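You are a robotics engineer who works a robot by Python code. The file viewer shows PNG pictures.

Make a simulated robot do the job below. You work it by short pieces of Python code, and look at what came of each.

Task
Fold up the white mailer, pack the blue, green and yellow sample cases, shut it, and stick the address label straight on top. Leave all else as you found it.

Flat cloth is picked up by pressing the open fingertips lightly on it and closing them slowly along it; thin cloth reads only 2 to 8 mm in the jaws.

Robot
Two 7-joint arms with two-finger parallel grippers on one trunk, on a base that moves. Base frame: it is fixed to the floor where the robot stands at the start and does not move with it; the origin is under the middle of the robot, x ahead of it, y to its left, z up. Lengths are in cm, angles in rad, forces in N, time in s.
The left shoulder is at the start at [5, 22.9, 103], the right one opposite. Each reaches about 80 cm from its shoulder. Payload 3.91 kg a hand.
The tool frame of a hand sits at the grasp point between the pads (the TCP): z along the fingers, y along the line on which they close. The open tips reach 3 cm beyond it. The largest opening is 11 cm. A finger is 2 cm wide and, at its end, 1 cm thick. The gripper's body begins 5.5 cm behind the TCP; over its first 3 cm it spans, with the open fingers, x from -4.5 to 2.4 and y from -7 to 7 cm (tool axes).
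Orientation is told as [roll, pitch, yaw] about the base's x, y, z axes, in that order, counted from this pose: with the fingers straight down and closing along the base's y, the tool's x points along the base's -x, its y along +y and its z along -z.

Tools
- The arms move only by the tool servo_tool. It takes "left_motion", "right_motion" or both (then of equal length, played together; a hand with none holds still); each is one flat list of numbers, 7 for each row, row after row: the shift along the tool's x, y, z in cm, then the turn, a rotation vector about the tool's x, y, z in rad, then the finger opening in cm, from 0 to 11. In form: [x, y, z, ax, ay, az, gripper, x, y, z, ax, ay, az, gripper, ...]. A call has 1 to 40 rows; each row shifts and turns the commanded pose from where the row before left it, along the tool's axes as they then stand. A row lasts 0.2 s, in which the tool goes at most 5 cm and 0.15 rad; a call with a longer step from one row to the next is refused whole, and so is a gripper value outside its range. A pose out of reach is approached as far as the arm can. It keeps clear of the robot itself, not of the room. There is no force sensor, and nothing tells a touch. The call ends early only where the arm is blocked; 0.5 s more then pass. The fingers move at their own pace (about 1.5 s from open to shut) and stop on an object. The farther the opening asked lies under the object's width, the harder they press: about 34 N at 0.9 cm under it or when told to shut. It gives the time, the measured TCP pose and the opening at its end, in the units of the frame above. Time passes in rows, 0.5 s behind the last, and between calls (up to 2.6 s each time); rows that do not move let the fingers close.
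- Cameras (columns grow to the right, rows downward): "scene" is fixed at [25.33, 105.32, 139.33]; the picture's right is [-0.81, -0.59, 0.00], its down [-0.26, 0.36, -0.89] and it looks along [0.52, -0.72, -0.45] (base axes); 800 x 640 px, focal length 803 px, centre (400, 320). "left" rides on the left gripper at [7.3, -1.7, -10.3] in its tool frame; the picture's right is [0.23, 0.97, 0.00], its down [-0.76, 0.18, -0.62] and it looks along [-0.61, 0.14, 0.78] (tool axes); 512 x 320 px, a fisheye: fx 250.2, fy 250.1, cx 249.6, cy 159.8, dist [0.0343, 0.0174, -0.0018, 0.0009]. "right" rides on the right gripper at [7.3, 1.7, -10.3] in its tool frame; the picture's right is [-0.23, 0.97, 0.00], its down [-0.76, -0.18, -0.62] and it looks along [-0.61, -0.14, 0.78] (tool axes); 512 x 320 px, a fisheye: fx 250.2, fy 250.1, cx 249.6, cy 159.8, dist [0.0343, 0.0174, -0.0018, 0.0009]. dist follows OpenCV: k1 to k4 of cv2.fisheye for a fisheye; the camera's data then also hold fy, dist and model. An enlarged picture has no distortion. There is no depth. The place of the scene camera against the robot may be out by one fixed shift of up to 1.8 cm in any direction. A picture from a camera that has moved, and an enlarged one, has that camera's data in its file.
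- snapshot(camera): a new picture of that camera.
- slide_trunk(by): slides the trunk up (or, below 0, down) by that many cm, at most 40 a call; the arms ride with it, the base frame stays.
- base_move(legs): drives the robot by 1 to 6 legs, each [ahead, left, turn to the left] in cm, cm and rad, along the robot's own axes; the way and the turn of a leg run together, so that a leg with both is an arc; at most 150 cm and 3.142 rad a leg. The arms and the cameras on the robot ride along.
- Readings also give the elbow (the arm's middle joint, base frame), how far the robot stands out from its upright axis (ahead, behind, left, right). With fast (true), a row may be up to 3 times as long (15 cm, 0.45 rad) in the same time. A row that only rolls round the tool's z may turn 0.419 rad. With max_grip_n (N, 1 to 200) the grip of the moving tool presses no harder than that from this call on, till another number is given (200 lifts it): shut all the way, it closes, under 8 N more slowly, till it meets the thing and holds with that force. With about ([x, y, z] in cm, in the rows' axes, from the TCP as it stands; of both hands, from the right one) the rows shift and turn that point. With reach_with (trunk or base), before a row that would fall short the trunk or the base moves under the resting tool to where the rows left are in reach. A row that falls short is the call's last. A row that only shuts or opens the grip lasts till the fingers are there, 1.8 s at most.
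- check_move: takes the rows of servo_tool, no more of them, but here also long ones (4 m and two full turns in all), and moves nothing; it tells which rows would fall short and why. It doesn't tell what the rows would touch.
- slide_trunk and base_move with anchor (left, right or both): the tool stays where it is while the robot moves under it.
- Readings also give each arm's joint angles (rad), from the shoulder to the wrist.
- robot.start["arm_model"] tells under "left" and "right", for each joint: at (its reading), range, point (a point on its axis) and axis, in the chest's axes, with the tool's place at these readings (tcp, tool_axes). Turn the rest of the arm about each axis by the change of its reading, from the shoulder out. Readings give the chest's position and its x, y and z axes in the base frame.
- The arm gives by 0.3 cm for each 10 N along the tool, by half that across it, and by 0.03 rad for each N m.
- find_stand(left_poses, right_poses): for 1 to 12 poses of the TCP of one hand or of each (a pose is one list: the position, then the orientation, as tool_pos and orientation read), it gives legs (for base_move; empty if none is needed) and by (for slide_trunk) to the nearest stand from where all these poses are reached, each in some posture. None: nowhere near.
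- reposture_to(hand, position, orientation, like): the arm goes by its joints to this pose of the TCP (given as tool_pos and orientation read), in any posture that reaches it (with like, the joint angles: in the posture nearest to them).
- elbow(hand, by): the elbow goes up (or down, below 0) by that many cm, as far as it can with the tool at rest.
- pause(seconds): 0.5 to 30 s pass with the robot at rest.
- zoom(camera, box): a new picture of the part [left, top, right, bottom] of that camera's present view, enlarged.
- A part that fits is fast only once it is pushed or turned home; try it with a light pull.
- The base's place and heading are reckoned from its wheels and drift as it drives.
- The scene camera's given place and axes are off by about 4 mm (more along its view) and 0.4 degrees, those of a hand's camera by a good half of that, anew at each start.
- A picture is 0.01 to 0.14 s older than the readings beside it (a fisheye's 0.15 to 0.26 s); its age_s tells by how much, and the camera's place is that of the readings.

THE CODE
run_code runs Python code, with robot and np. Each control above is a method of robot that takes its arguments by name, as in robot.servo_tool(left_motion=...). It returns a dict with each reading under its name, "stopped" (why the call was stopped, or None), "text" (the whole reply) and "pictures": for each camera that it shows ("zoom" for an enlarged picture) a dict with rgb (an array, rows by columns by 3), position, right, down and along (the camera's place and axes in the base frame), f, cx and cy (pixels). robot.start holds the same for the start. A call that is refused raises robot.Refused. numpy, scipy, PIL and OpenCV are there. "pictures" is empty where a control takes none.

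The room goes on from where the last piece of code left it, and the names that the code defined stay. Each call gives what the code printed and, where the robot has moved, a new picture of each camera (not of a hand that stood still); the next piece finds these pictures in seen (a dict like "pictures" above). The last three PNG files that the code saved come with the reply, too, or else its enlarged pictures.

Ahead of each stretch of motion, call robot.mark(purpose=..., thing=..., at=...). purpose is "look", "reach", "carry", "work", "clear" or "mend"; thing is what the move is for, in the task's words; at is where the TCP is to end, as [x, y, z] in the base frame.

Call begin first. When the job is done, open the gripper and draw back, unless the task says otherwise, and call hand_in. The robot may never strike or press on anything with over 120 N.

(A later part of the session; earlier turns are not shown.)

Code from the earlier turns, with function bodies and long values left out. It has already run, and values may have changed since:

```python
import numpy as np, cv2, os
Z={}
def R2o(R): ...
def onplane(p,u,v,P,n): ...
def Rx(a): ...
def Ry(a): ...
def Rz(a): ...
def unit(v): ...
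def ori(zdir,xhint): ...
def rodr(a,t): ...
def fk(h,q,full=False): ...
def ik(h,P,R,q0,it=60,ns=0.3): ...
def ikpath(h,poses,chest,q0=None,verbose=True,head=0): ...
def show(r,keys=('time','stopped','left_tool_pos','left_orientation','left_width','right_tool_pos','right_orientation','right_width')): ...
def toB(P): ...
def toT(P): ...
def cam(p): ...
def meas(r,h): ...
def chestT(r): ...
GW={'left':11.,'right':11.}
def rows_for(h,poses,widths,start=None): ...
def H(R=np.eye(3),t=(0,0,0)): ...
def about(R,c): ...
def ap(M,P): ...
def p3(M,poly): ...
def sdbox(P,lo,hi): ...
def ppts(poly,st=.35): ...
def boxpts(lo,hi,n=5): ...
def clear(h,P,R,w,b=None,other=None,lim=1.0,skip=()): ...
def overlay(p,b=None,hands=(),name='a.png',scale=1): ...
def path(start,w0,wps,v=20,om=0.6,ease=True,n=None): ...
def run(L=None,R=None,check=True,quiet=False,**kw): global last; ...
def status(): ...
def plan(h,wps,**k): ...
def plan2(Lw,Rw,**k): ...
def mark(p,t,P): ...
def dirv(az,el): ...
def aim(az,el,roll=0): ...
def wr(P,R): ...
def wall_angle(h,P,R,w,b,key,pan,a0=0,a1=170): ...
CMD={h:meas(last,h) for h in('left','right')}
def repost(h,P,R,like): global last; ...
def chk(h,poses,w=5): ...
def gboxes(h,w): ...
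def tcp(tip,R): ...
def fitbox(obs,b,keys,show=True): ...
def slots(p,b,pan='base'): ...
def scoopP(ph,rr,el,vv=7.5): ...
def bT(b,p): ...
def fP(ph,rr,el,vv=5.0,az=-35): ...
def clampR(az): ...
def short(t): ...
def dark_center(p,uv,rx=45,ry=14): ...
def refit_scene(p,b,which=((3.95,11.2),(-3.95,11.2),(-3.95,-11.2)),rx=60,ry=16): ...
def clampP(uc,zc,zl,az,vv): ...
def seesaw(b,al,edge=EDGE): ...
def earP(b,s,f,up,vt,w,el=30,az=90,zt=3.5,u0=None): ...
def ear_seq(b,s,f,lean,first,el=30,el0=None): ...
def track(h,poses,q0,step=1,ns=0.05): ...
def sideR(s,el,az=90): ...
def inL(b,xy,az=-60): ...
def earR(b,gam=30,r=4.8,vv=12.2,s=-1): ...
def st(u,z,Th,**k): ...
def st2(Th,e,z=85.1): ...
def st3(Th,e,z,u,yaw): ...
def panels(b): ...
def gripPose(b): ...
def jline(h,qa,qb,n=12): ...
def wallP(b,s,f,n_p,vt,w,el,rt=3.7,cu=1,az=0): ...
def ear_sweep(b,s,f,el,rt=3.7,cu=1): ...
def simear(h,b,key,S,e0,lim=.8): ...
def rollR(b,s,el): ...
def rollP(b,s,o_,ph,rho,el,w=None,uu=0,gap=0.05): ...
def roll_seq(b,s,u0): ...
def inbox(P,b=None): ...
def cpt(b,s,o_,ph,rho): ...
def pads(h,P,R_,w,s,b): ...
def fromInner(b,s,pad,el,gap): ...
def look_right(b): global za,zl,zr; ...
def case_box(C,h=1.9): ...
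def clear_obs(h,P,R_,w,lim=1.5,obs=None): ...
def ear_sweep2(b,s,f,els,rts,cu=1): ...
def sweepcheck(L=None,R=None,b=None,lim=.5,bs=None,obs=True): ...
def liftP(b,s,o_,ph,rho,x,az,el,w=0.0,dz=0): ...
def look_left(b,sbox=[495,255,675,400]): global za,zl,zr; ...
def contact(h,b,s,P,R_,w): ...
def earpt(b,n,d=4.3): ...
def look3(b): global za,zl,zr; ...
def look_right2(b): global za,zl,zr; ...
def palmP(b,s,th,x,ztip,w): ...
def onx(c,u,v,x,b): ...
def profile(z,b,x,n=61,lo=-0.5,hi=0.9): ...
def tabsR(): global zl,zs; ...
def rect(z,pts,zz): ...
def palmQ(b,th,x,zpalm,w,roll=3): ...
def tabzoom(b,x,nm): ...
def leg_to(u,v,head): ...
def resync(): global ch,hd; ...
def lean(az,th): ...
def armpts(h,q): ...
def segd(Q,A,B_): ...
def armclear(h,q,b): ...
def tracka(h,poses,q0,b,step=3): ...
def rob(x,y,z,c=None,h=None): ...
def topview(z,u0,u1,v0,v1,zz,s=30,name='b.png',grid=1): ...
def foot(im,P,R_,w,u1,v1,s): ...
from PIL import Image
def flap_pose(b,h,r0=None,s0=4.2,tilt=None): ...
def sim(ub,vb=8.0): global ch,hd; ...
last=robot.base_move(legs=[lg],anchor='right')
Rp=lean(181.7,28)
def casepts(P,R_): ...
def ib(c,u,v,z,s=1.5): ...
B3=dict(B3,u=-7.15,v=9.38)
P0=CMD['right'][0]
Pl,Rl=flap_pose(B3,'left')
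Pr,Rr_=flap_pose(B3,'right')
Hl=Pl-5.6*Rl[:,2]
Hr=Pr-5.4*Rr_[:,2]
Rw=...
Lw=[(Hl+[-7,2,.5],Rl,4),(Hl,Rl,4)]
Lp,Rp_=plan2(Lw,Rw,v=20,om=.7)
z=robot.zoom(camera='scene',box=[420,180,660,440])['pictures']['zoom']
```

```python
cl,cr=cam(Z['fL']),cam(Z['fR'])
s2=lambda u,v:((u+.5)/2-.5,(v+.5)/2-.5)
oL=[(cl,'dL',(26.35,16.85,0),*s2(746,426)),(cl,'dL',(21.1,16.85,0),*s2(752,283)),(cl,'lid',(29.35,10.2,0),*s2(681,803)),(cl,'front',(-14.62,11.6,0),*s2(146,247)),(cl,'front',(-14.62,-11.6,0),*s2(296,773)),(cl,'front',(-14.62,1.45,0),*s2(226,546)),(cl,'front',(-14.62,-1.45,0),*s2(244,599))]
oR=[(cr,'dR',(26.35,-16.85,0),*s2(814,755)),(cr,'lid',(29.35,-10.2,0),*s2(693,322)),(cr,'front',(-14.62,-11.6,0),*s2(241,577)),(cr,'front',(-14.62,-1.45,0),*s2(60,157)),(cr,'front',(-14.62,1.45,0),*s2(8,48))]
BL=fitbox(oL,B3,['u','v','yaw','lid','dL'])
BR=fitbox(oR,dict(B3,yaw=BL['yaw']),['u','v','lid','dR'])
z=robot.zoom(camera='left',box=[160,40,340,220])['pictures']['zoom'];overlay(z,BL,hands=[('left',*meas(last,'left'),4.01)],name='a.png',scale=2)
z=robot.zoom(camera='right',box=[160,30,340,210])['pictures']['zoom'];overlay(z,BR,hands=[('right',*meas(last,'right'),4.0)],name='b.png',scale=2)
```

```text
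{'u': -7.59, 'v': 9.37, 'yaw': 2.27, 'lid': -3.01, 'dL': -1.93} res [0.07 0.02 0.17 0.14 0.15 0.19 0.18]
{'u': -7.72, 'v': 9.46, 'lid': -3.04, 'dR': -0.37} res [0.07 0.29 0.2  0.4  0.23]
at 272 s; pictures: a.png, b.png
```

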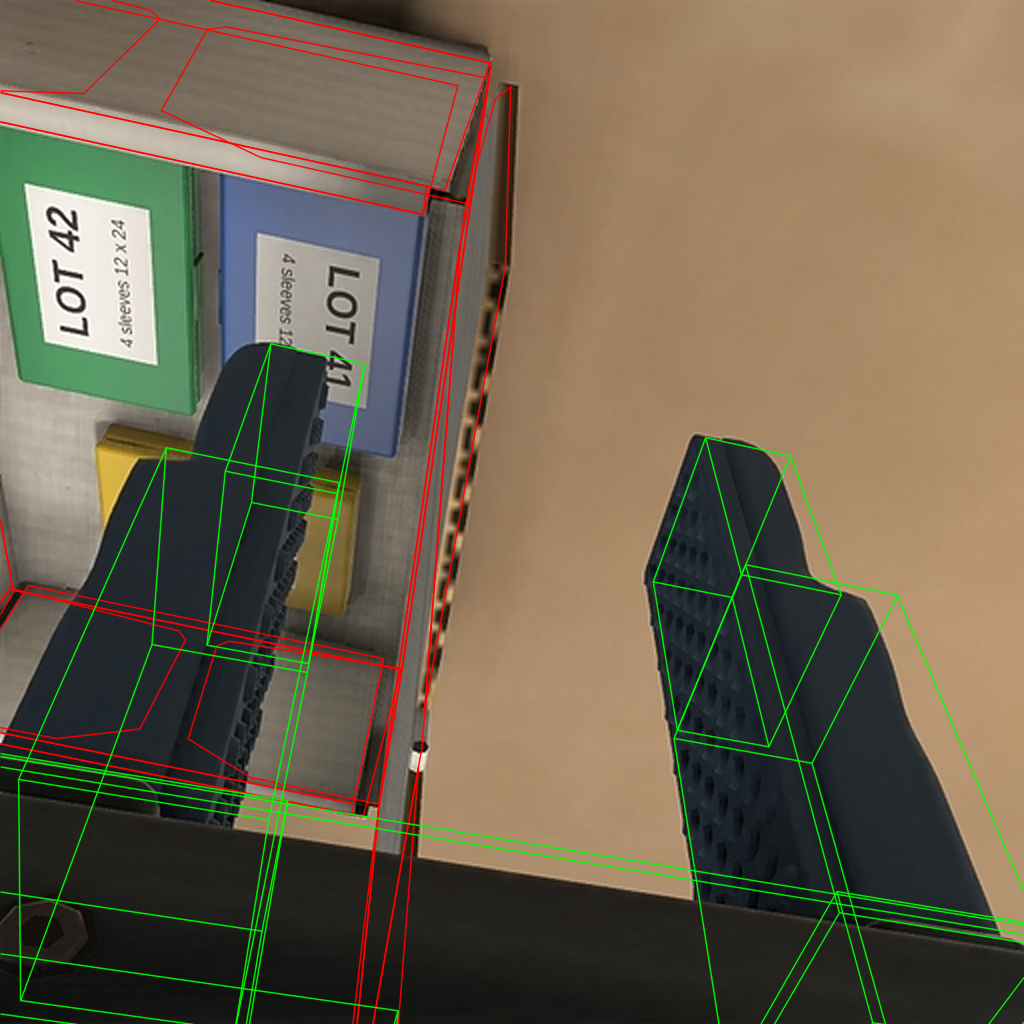

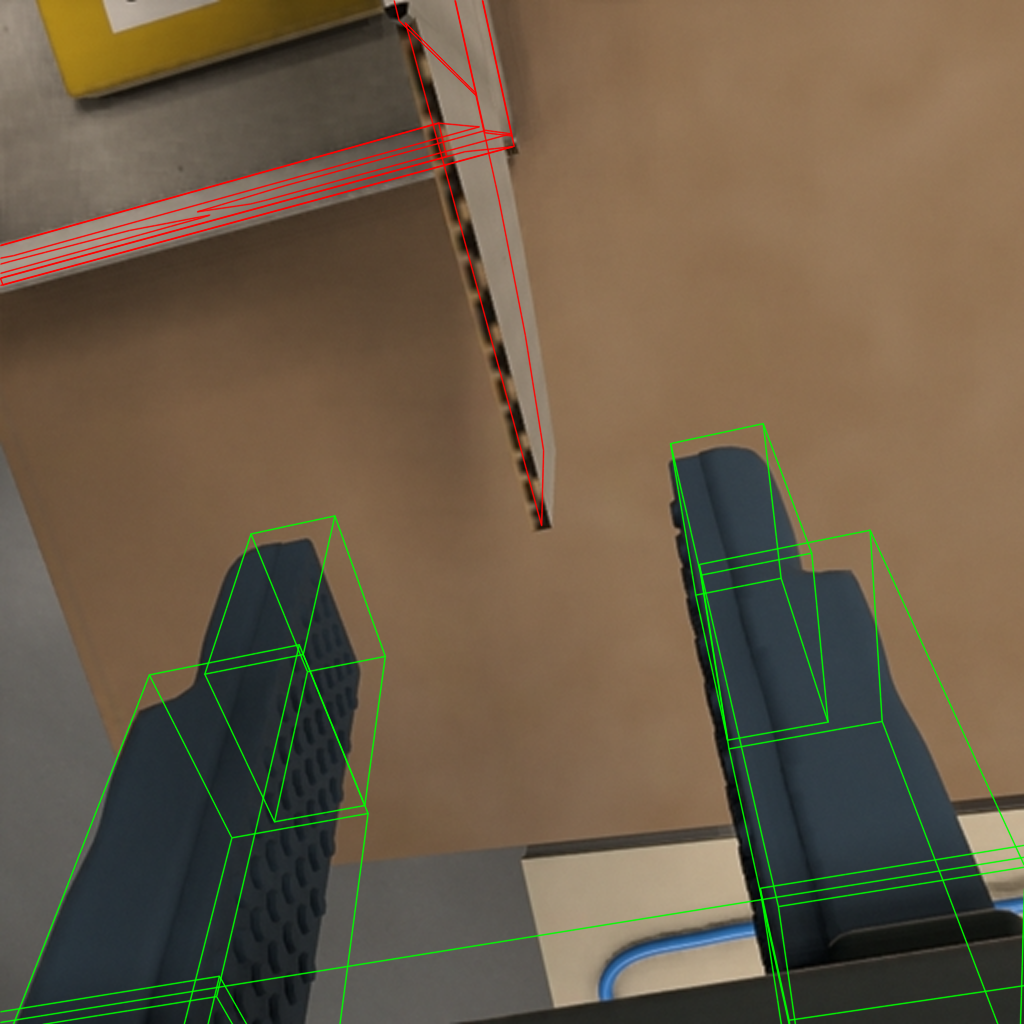

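```python
BL=dict(BL,u=BL['u']+.25);BR=dict(BR,u=BR['u']+.17,v=BR['v']+.15)
TL,TR=10,11
Pl,Rl=flap_pose(BL,'left',r0=8.9,tilt=TL);Pr,Rr_=flap_pose(BR,'right',r0=9.2,tilt=TR)
print(Pl,Pr)
for a in (0,30,60,97): print(a,clear('right',*flap_pose(dict(BR,dR=a),'right',r0=9.2,tilt=TR),.3,dict(BR,dR=a),lim=2,skip=('dR',))[:2],clear('left',*flap_pose(dict(BL,dL=a),'left',r0=8.9,tilt=TL),.3,dict(BL,dL=a),lim=2,skip=('dL',))[:2])
Lp,Rp_=plan2([(Pl-2.5*Rl[:,2],Rl,3),(Pl,Rl,1.6)],[(Pr-2.5*Rr_[:,2],Rr_,3),(Pr,Rr_,1.6)],v=10)
mark('reach','white mailer (dust flaps)',Pr)
run(L=Lp,R=Rp_,quiet=True)
run(L=([CMD['left']],[0]),R=([CMD['right']],[0]))
```

```text
[  1.63  25.1  104.  ] [  2.55  -5.43 104.3 ]
0 [(1.61, 'cam', 'tuck')] [(1.68, 'xbox', 'tuck')]
30 [(1.98, 'cam', 'tuck')] [(1.62, 'xbox', 'tuck')]
60 [] [(1.46, 'xbox', 'tuck')]
97 [] [(0.95, 'xbox', 'tuck')]
left T [  1.7   25.08 104.01] dev [ 0.07 -0.02  0.01] [-0.001, 0.003, 0.001] w 0.19 q [1.52, 0.469, -1.314, 1.117, 1.642, -1.744, -0.908]
right T [  2.62  -5.54 104.21] dev [ 0.07 -0.12 -0.09] [-0.005, -0.002, 0.001] w 0.21 q [1.475, 0.41, -1.206, 1.08, -1.585, 1.794, -0.911]
t 275.0 chest (array([-54.46,   7.98, 118.06]), np.float64(1.119382261824505))
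at 275 s; pictures: scene, right, left
```

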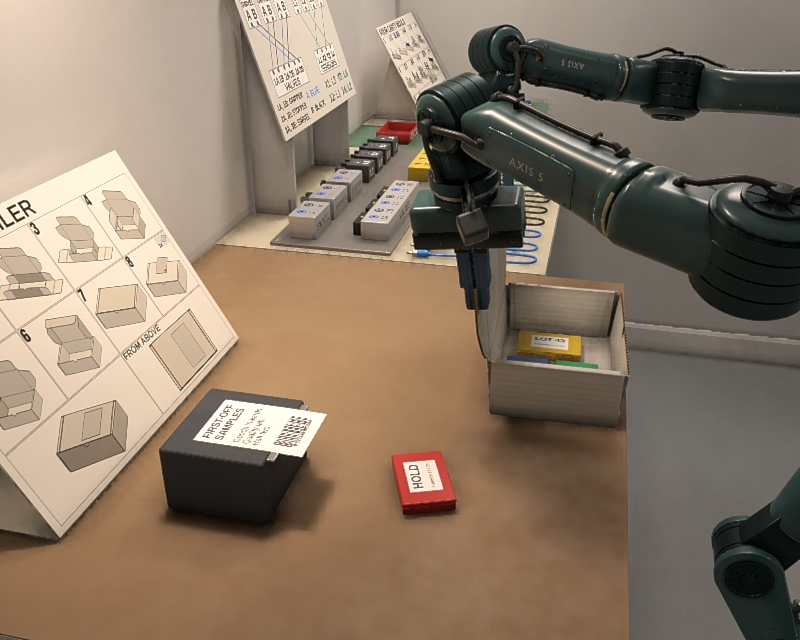

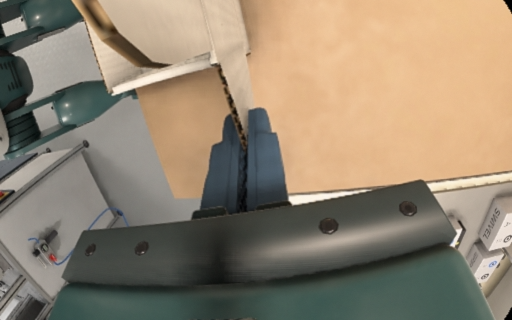

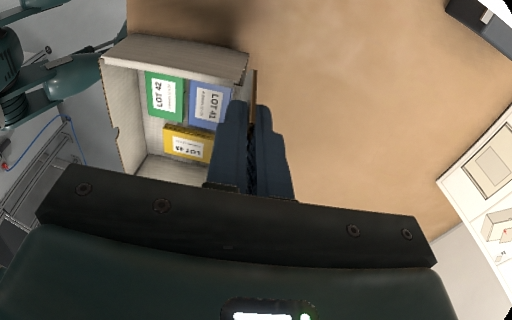

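```python
z=robot.zoom(camera='right',box=[60,0,320,200])['pictures']['zoom'];Z['gR']=z;overlay(z,BR,hands=[('right',*meas(last,'right'),.3)],name='a.png',scale=1.6)
z=robot.zoom(camera='left',box=[90,20,310,210])['pictures']['zoom'];Z['gL']=z;overlay(z,BL,hands=[('left',*meas(last,'left'),.3)],name='b.png',scale=1.6)
fpL=lambda d,l:flap_pose(dict(BL,dL=d,lid=l),'left',r0=8.9,tilt=TL)
fpR=lambda d,l:flap_pose(dict(BR,dR=d,lid=l),'right',r0=9.2,tilt=TR)
def eased(n):
    wt=np.ones(n);wt[0]=wt[-1]=.35;wt[1]=wt[-2]=.75;return np.cumsum(wt)/wt.sum()
f=eased(16)
Lt=[fpL(BL['dL']+(96-BL['dL'])*x,BL['lid']) for x in f];Rt=[fpR(BR['dR']+(96-BR['dR'])*x,BR['lid']) for x in f]
g=eased(12)
Lk=[fpL(96,BL['lid']+(53-BL['lid'])*x) for x in g];Rk=[fpR(96,BR['lid']+(53-BR['lid'])*x) for x in g]
print(robot.check_move(left_motion=rows_for('left',Lt+Lk,[0]*28),right_motion=rows_for('right',Rt+Rk,[0]*28))['text'][:900])
q=tracka('right',Rt+Rk,last['right_joint angles'],B3,step=5);q=tracka('left',Lt+Lk,last['left_joint angles'],B3,step=5)
```

```text
every row is in reach
0 [  2.  -5. 104.] [ 1.48  0.43 -1.23  1.11 -1.56  1.77 -0.86] 0.0 elb [-20. -25. 116.] [25.4 24.4  8.9  8.7]
5 [ -0.  -5. 105.] [ 1.54  0.54 -1.36  1.37 -1.52  1.65 -0.15] 0.0 elb [-21. -28. 118.] [28.6 27.6  8.7  8.5]
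10 [ -2.  -3. 105.] [ 1.63  0.52 -1.48  1.5  -1.54  1.6   0.58] 0.0 elb [-21. -28. 120.] [29.2 28.2  8.3  8.1]
15 [ -2.  -0. 105.] [ 1.71  0.43 -1.6   1.48 -1.52  1.59  1.13] 0.0 elb [-20. -25. 122.] [28.2 27.2  7.7  7.5]
20 [ -7.  -1. 103.] [ 1.75  0.58 -1.72  2.   -1.93  1.4   1.55] 0.0 elb [-22. -30. 123.] [32.2 31.2 14.9 14.7]
25 [-11.  -1.  98.] [ 1.63  0.55 -2.    2.32 -2.73  1.56  2.06] 0.0 elb [-21. -29. 119.] [29.4 28.4 23.6 23.9]
27 [-11.  -1.  97.] [ 1.7   0.44 -2.21  2.32 -2.85  1.6   2.27] 0.0 elb [-20. -26. 121.] [27.8 26.8 23.8 25.2]
0 [  1.  25. 104.] [ 1.53  0.48 -1.34  1.14  1.65 -1.73 -0.85] 0.0 elb [-22.  44. 117.] [26.5 25.5  8.7  8.5]
5 [ -1.  24. 104.] [ 1.58  0.58 -1.43  1.39  1.67 -1.62 -0.14] 0.0 elb [-23.  47. 119.] [29.4 28.4  8.5  8.3]
10 [ -3.  22. 105.] [ 1.66  0.55 -1.53  1.51  1.64 -1.58  0.6 ] 0.0 elb [-23.  46. 121.] [29.8 28.8  8.   7.8]
15 [ -3.  20. 105.] [ 1.72  0.46 -1.62  1.49  1.64 -1.58  1.15] 0.0 elb [-22.  44. 122.] [28.6 27.6  7.3  7.1]
20 [ -7.  20. 102.] [ 1.75  0.61 -1.73  2.    1.23 -1.41  1.57] 0.0 elb [-24.  48. 123.] [32.3 31.3 14.4 14.2]
25 [-11.  19.  98.] [ 1.59  0.58 -1.96  2.31  0.42 -1.59  2.03] 0.0 elb [-23.  47. 118.] [29.2 28.2 23.3 23.4]
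27 [-12.  19.  96.] [ 1.5   0.56 -2.01  2.32  0.22 -1.67  2.07] 0.0 elb [-23.  46. 115.] [27.9 26.9 23.8 24.8]
at 275 s; pictures: scene, a.png, b.png
```

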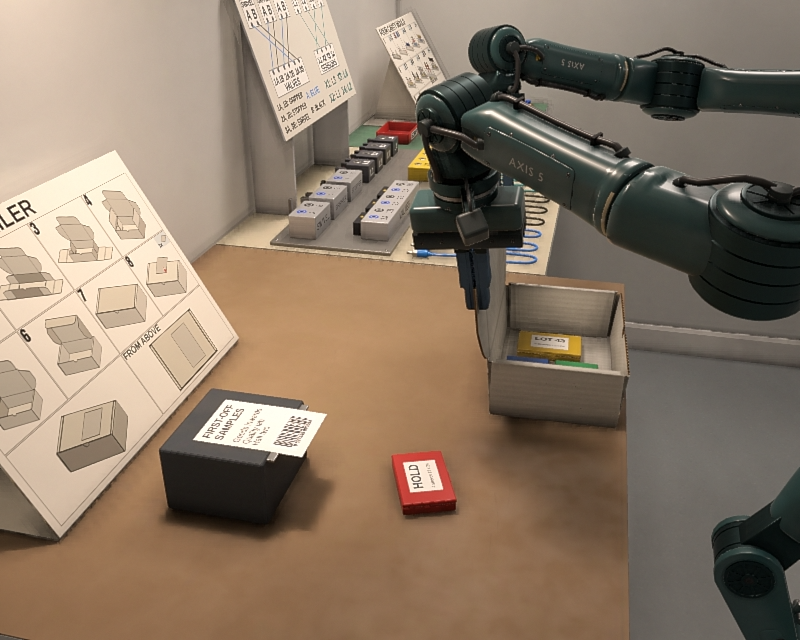

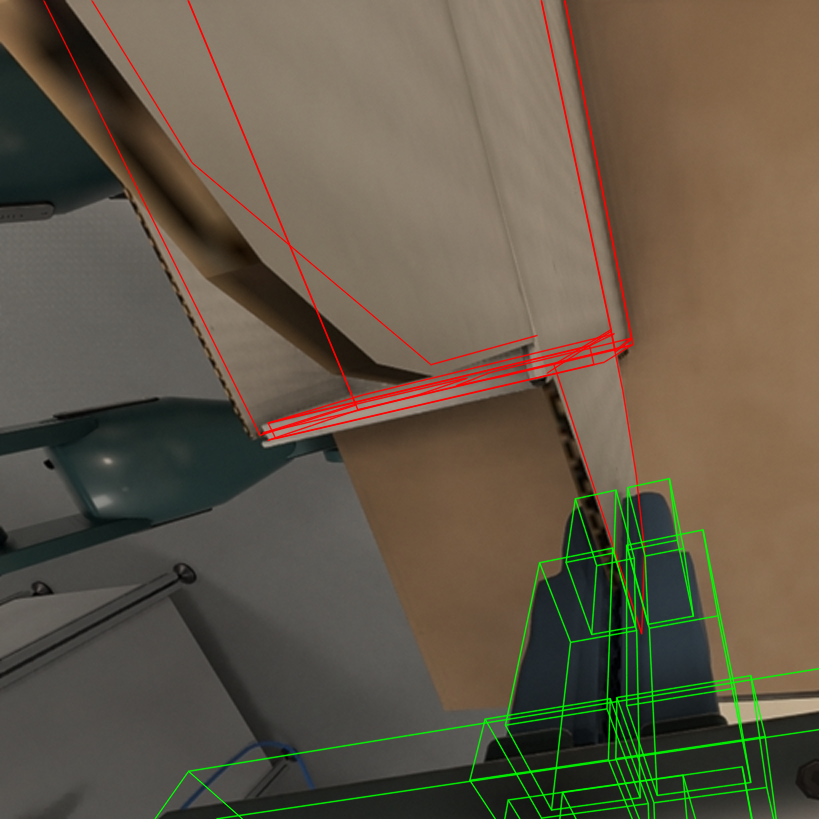

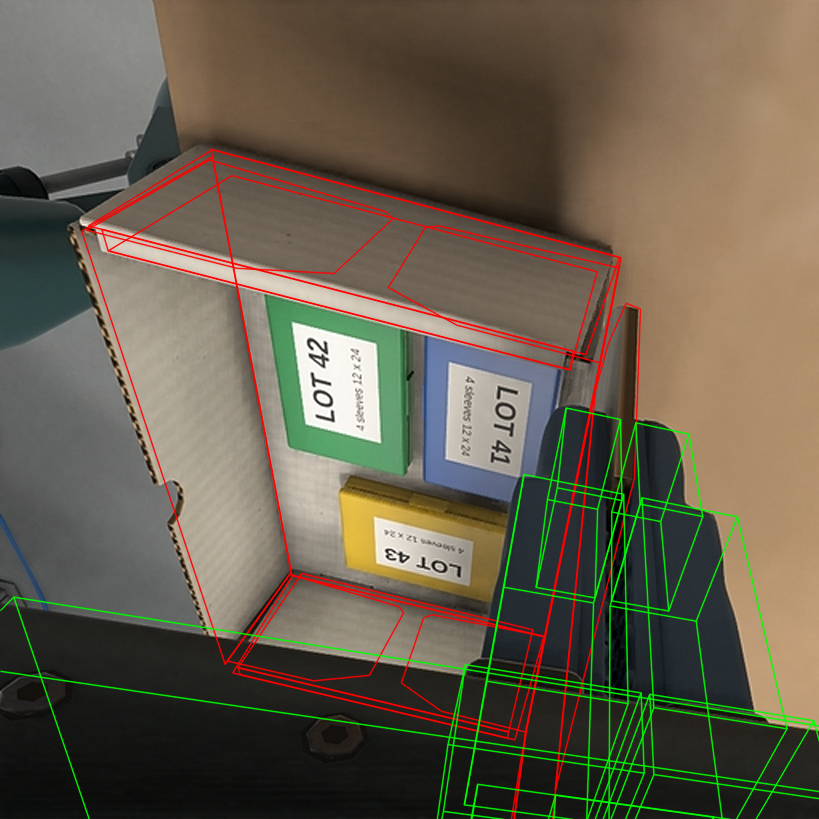

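```python
mark('work','white mailer (dust flaps)',Rt[-1][0])
run(L=(Lt,[0]*16),R=(Rt,[0]*16))
z=robot.zoom(camera='left',box=[90,0,400,220])['pictures']['zoom'];Z['hL']=z;overlay(z,dict(BL,dL=96,dR=96),name='a.png',scale=1.8)
z=robot.zoom(camera='scene',box=[420,180,660,440])['pictures']['zoom'];Z['hS']=z;Image.fromarray(z['rgb']).save('b.png')
```

```text
left T [ -3.06  19.73 104.56] dev [-0.08  0.02  0.01] [-0.003, -0.002, -0.008] w 0.18 q [1.574, 0.457, -1.398, 1.496, 1.499, -1.73, 1.147]
right T [ -2.55  -0.44 104.93] dev [-0.15 -0.1   0.09] [0.004, 0.007, 0.007] w 0.2 q [1.52, 0.407, -1.309, 1.473, -1.714, 1.784, 1.112]
t 278.6 chest (array([-54.45,   8.02, 117.72]), np.float64(1.119382261824505))
at 279 s; pictures: scene, right, left, a.png, b.png
```

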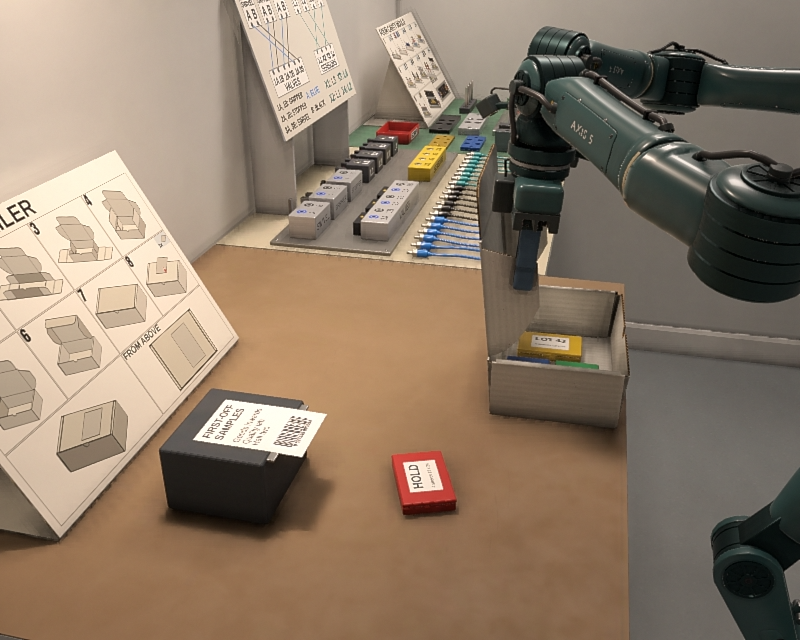

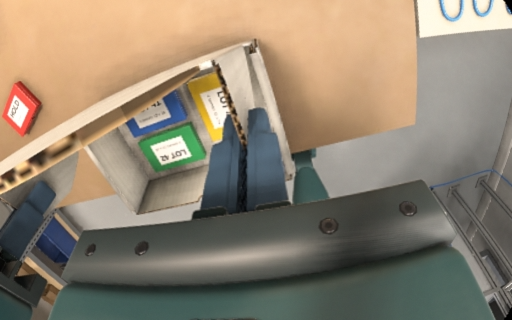

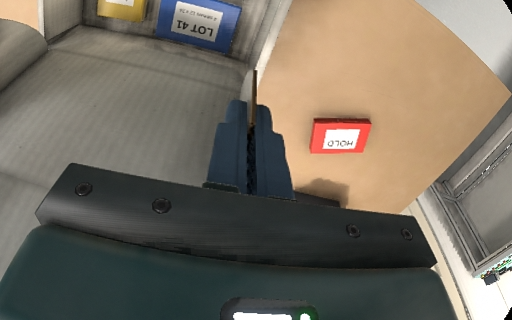

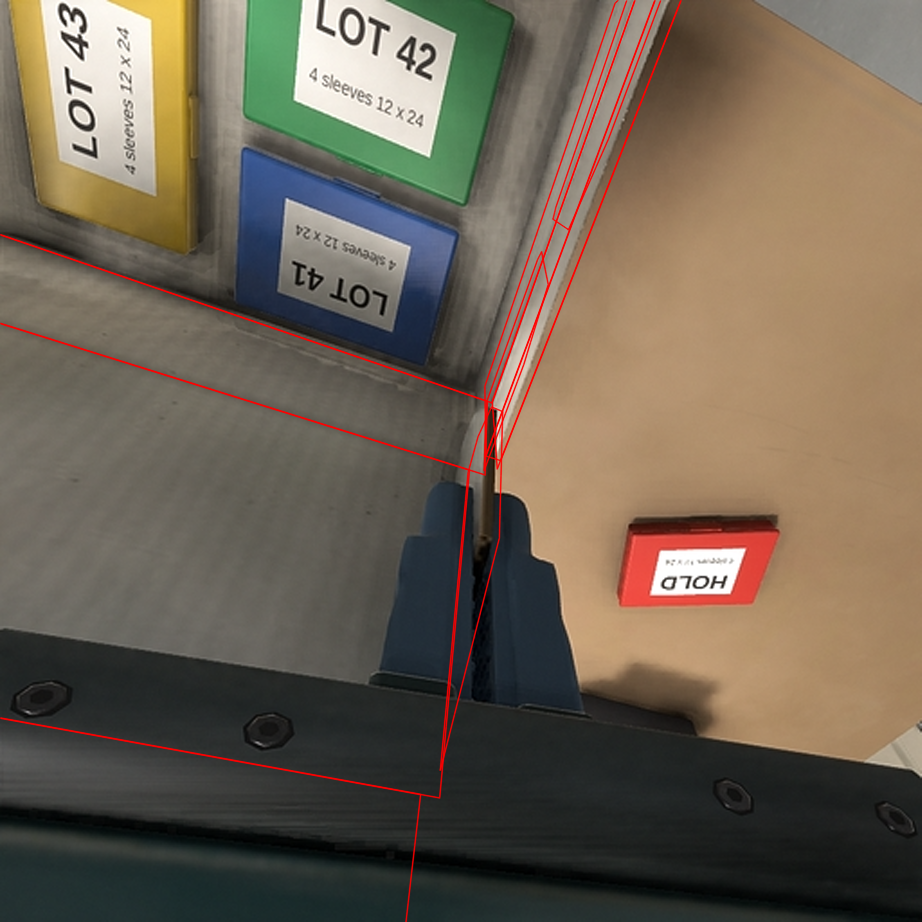

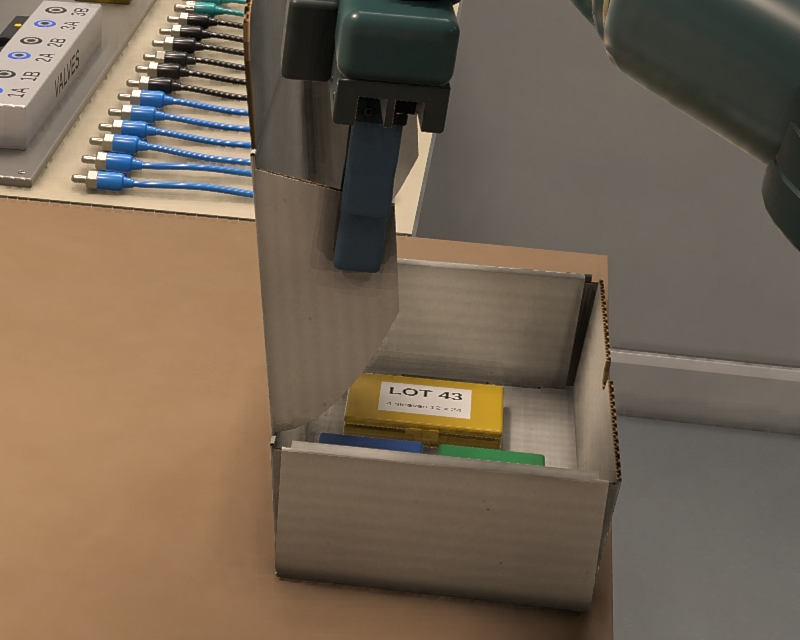

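```python
z=robot.zoom(camera='right',box=[170,10,330,190])['pictures']['zoom'];Z['hR']=z;overlay(z,dict(BR,dL=96,dR=96),name='a.png',scale=2);Image.fromarray(z['rgb']).resize((1024,1024),Image.BICUBIC).save('b.png')
z=robot.zoom(camera='left',box=[205,10,325,130])['pictures']['zoom'];Image.fromarray(z['rgb']).resize((900,900),Image.BICUBIC).save('c.png')
```

```text
at 279 s; pictures: a.png, b.png, c.png
```

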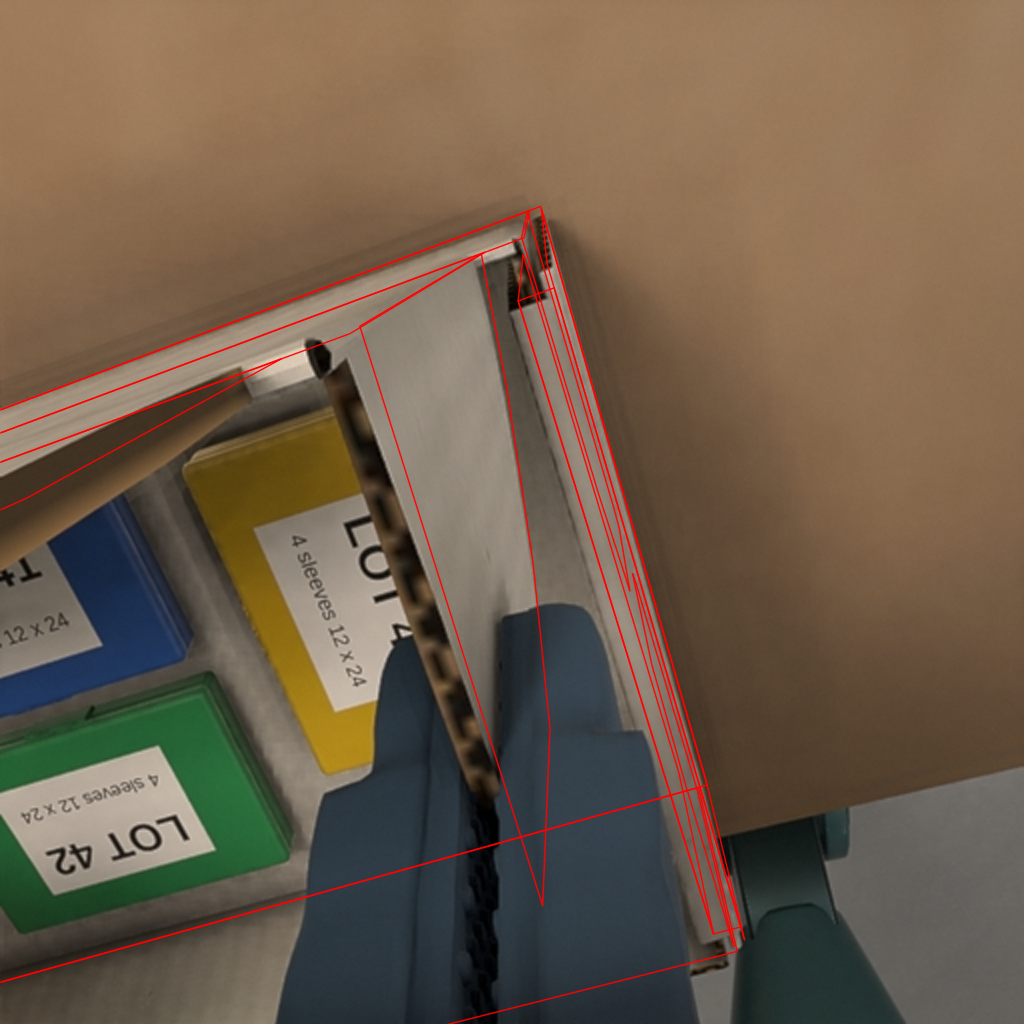

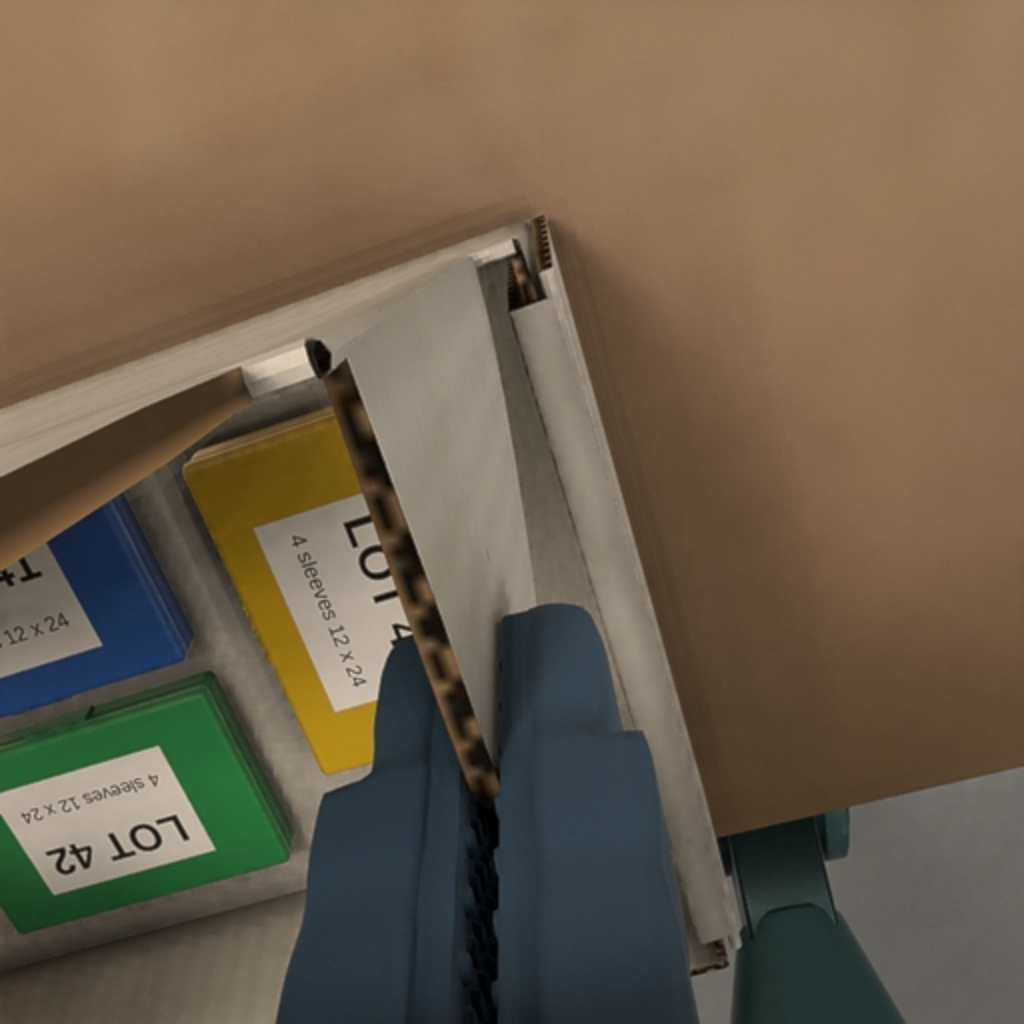

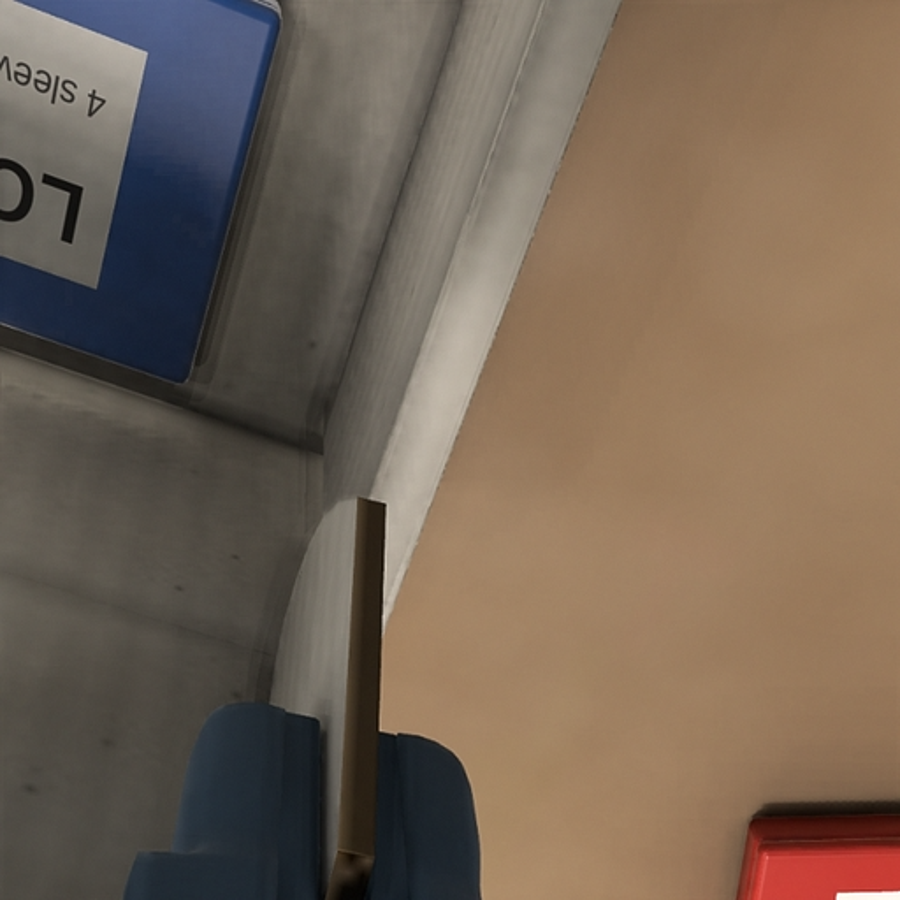

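```python
LID=52
g=eased(13)
Lk=[fpL(96-2*max(0,x-.6)/.4,BL['lid']+(LID-BL['lid'])*x) for x in g];Rk=[fpR(96-2*max(0,x-.6)/.4,BR['lid']+(LID-BR['lid'])*x) for x in g]
print(clear('left',*Lk[-1],1.2,dict(BL,dL=94,dR=94,lid=LID),other=('right',*Rk[-1],1.2),lim=1.5,skip=('dL',)),clear('right',*Rk[-1],1.2,dict(BR,dL=94,dR=94,lid=LID),lim=1.5,skip=('dR',)))
mark('work','white mailer (lid)',Rk[-1][0])
run(L=(Lk,[0]*13),R=(Rk,[0]*13))
z=robot.zoom(camera='scene',box=[440,200,700,460])['pictures']['zoom'];Z['iS']=z;overlay(z,dict(B3,u=-7.2,v=9.05,dL=90,dR=90,lid=LID),name='a.png',scale=1.4)
```

```text
[(1.07, 'xbox', 'tuck')] []
left T [-11.86  19.46  96.6 ] dev [-0.2  -0.07  0.04] [0.002, 0.005, -0.003] w 0.23 q [1.365, 0.625, -1.836, 2.337, 0.194, -1.681, 1.881]
right T [-11.31  -0.85  96.57] dev [-0.    0.01 -0.15] [-0.004, 0.003, 0.009] w 0.2 q [1.689, 0.482, -2.161, 2.332, -2.841, 1.581, 2.171]
t 281.7 chest (array([-54.53,   8.06, 117.88]), np.float64(1.119382261824505))
at 282 s; pictures: scene, right, left, a.png
```

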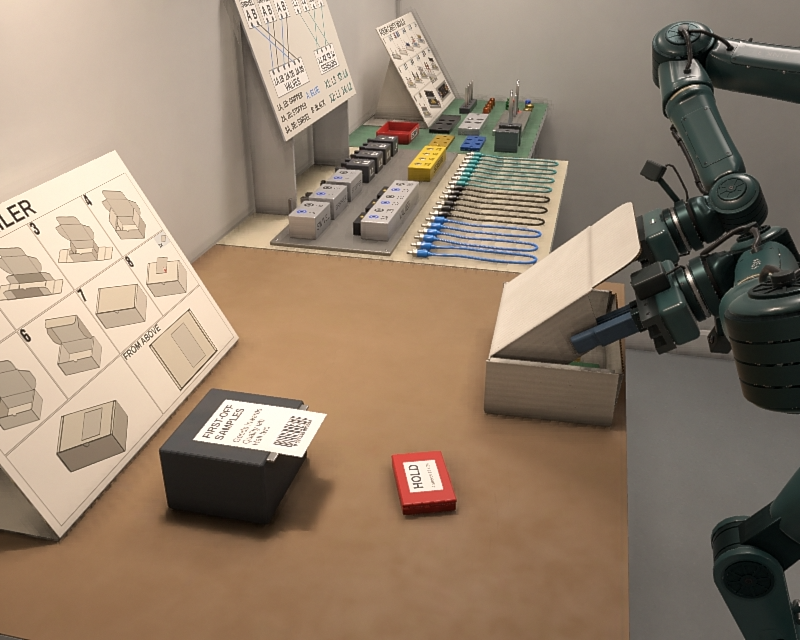

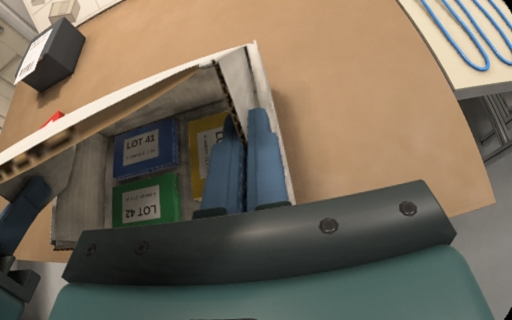

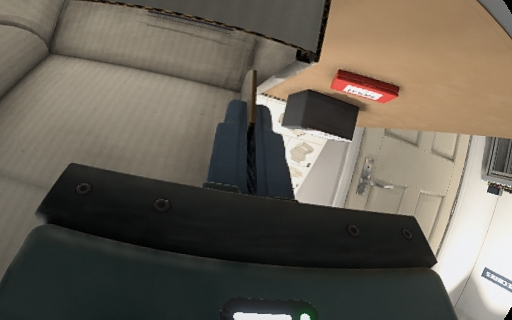

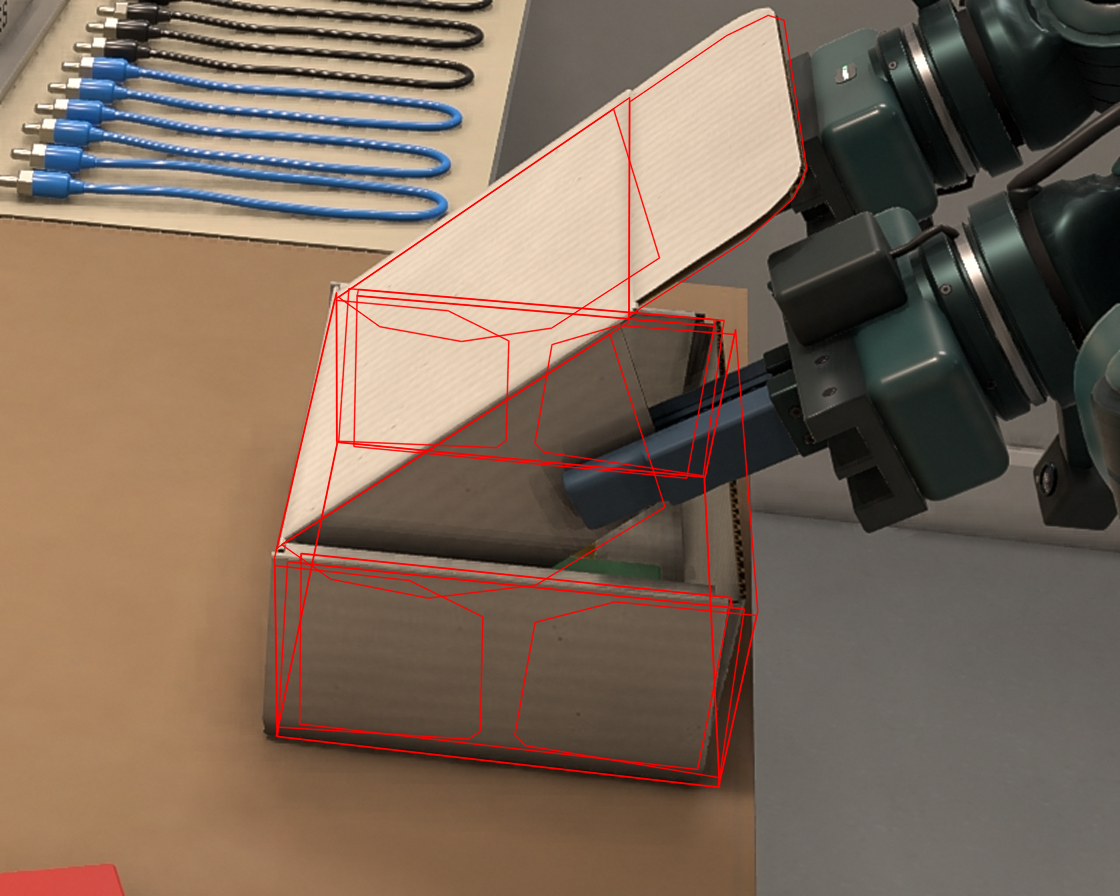

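```python
Pl,Rl=CMD['left'];Pr,Rr_=CMD['right']
# let the flaps spring out to the walls: outer fingers move out as the jaws open
Lw=[(Pl+[0,.25,0],Rl,1.5)];Rw=[(Pr+[0,-.25,0],Rr_,1.5)]
mark('clear','white mailer (dust flaps)',Pr-4.6*Rr_[:,2])
run(L=([Lw[0][:2]]*2,[1.5]*2),R=([Rw[0][:2]]*2,[1.5]*2),quiet=True)
Lp,Rp_=plan2([(Pl+[0,1,0]-5*Rl[:,2],Rl,1.5)],[(Pr+[0,-1,0]-5*Rr_[:,2],Rr_,1.5)],v=10)
print(short(chk('left',Lp[0])),short(chk('right',Rp_[0])))
run(L=Lp,R=Rp_)
z=robot.zoom(camera='scene',box=[440,200,700,460])['pictures']['zoom'];Z['jS']=z;overlay(z,dict(B3,u=-6.75,v=9.05,B=89.5,dL=90,dR=90,lid=48.5),name='a.png',scale=1.4)
```

```text
ok ok
left T [-15.92  20.13  99.13] dev [-0.01 -0.16 -0.05] [-0.005, 0.003, -0.002] w 1.5 q [1.372, 0.642, -1.82, 2.503, 0.209, -1.824, 1.904]
right T [-15.61  -2.09  99.12] dev [ 0.01 -0.12 -0.14] [-0.003, 0.001, 0.0] w 1.52 q [1.709, 0.503, -2.135, 2.501, -2.805, 1.73, 2.201]
t 283.9 chest (array([-54.41,   7.98, 118.2 ]), np.float64(1.119382261824505))
at 284 s; pictures: scene, right, left, a.png
```

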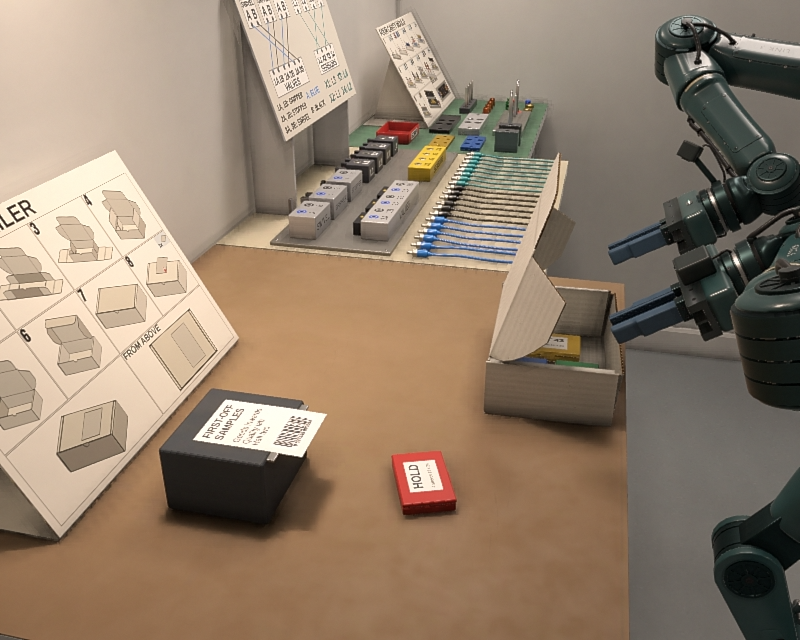

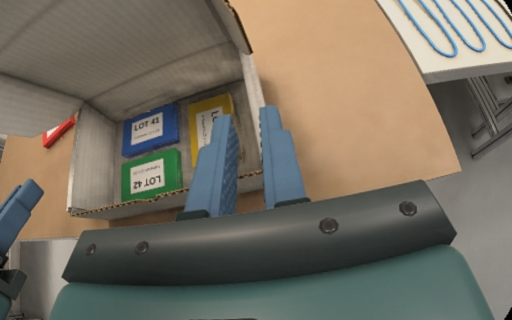

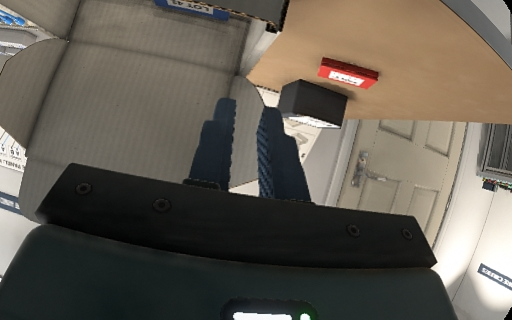

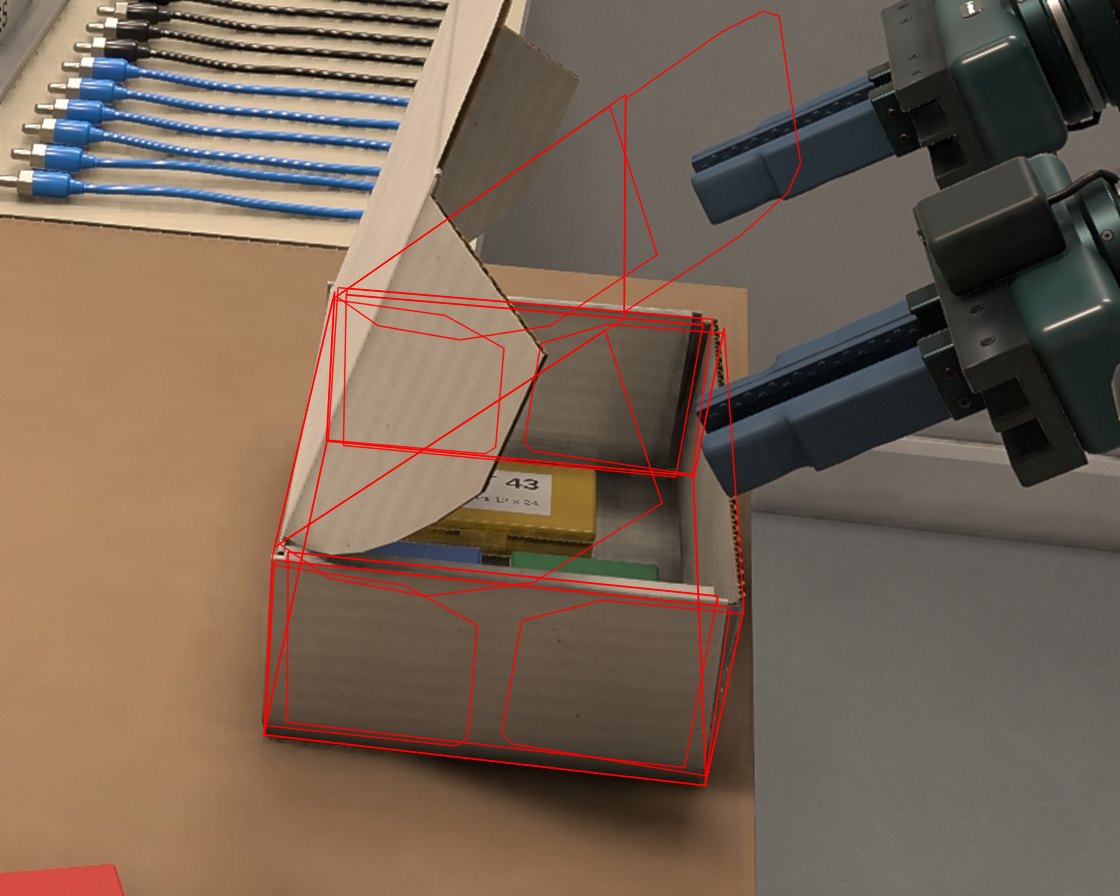

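```python
z=robot.zoom(camera='scene',box=[440,140,700,440])['pictures']['zoom'];Z['kS']=z
BS=dict(B3,u=-6.75,v=9.05,B=89.5,dL=55,dR=55,lid=17)
overlay(z,BS,name='a.png',scale=1.5);print(z['rgb'].shape)
p=robot.snapshot(camera='left')['pictures']['left'];Z['kL']=p;overlay(p,dict(BS,u=-6.9,v=9.4,yaw=2.2),name='b.png',scale=2.2)
p=robot.snapshot(camera='right')['pictures']['right'];Z['kR']=p;overlay(p,dict(BS,u=-7.1,v=9.6,yaw=2.2),name='c.png',scale=2.2)
```

```text
(640, 800, 3)
at 284 s; pictures: a.png, b.png, c.png
```

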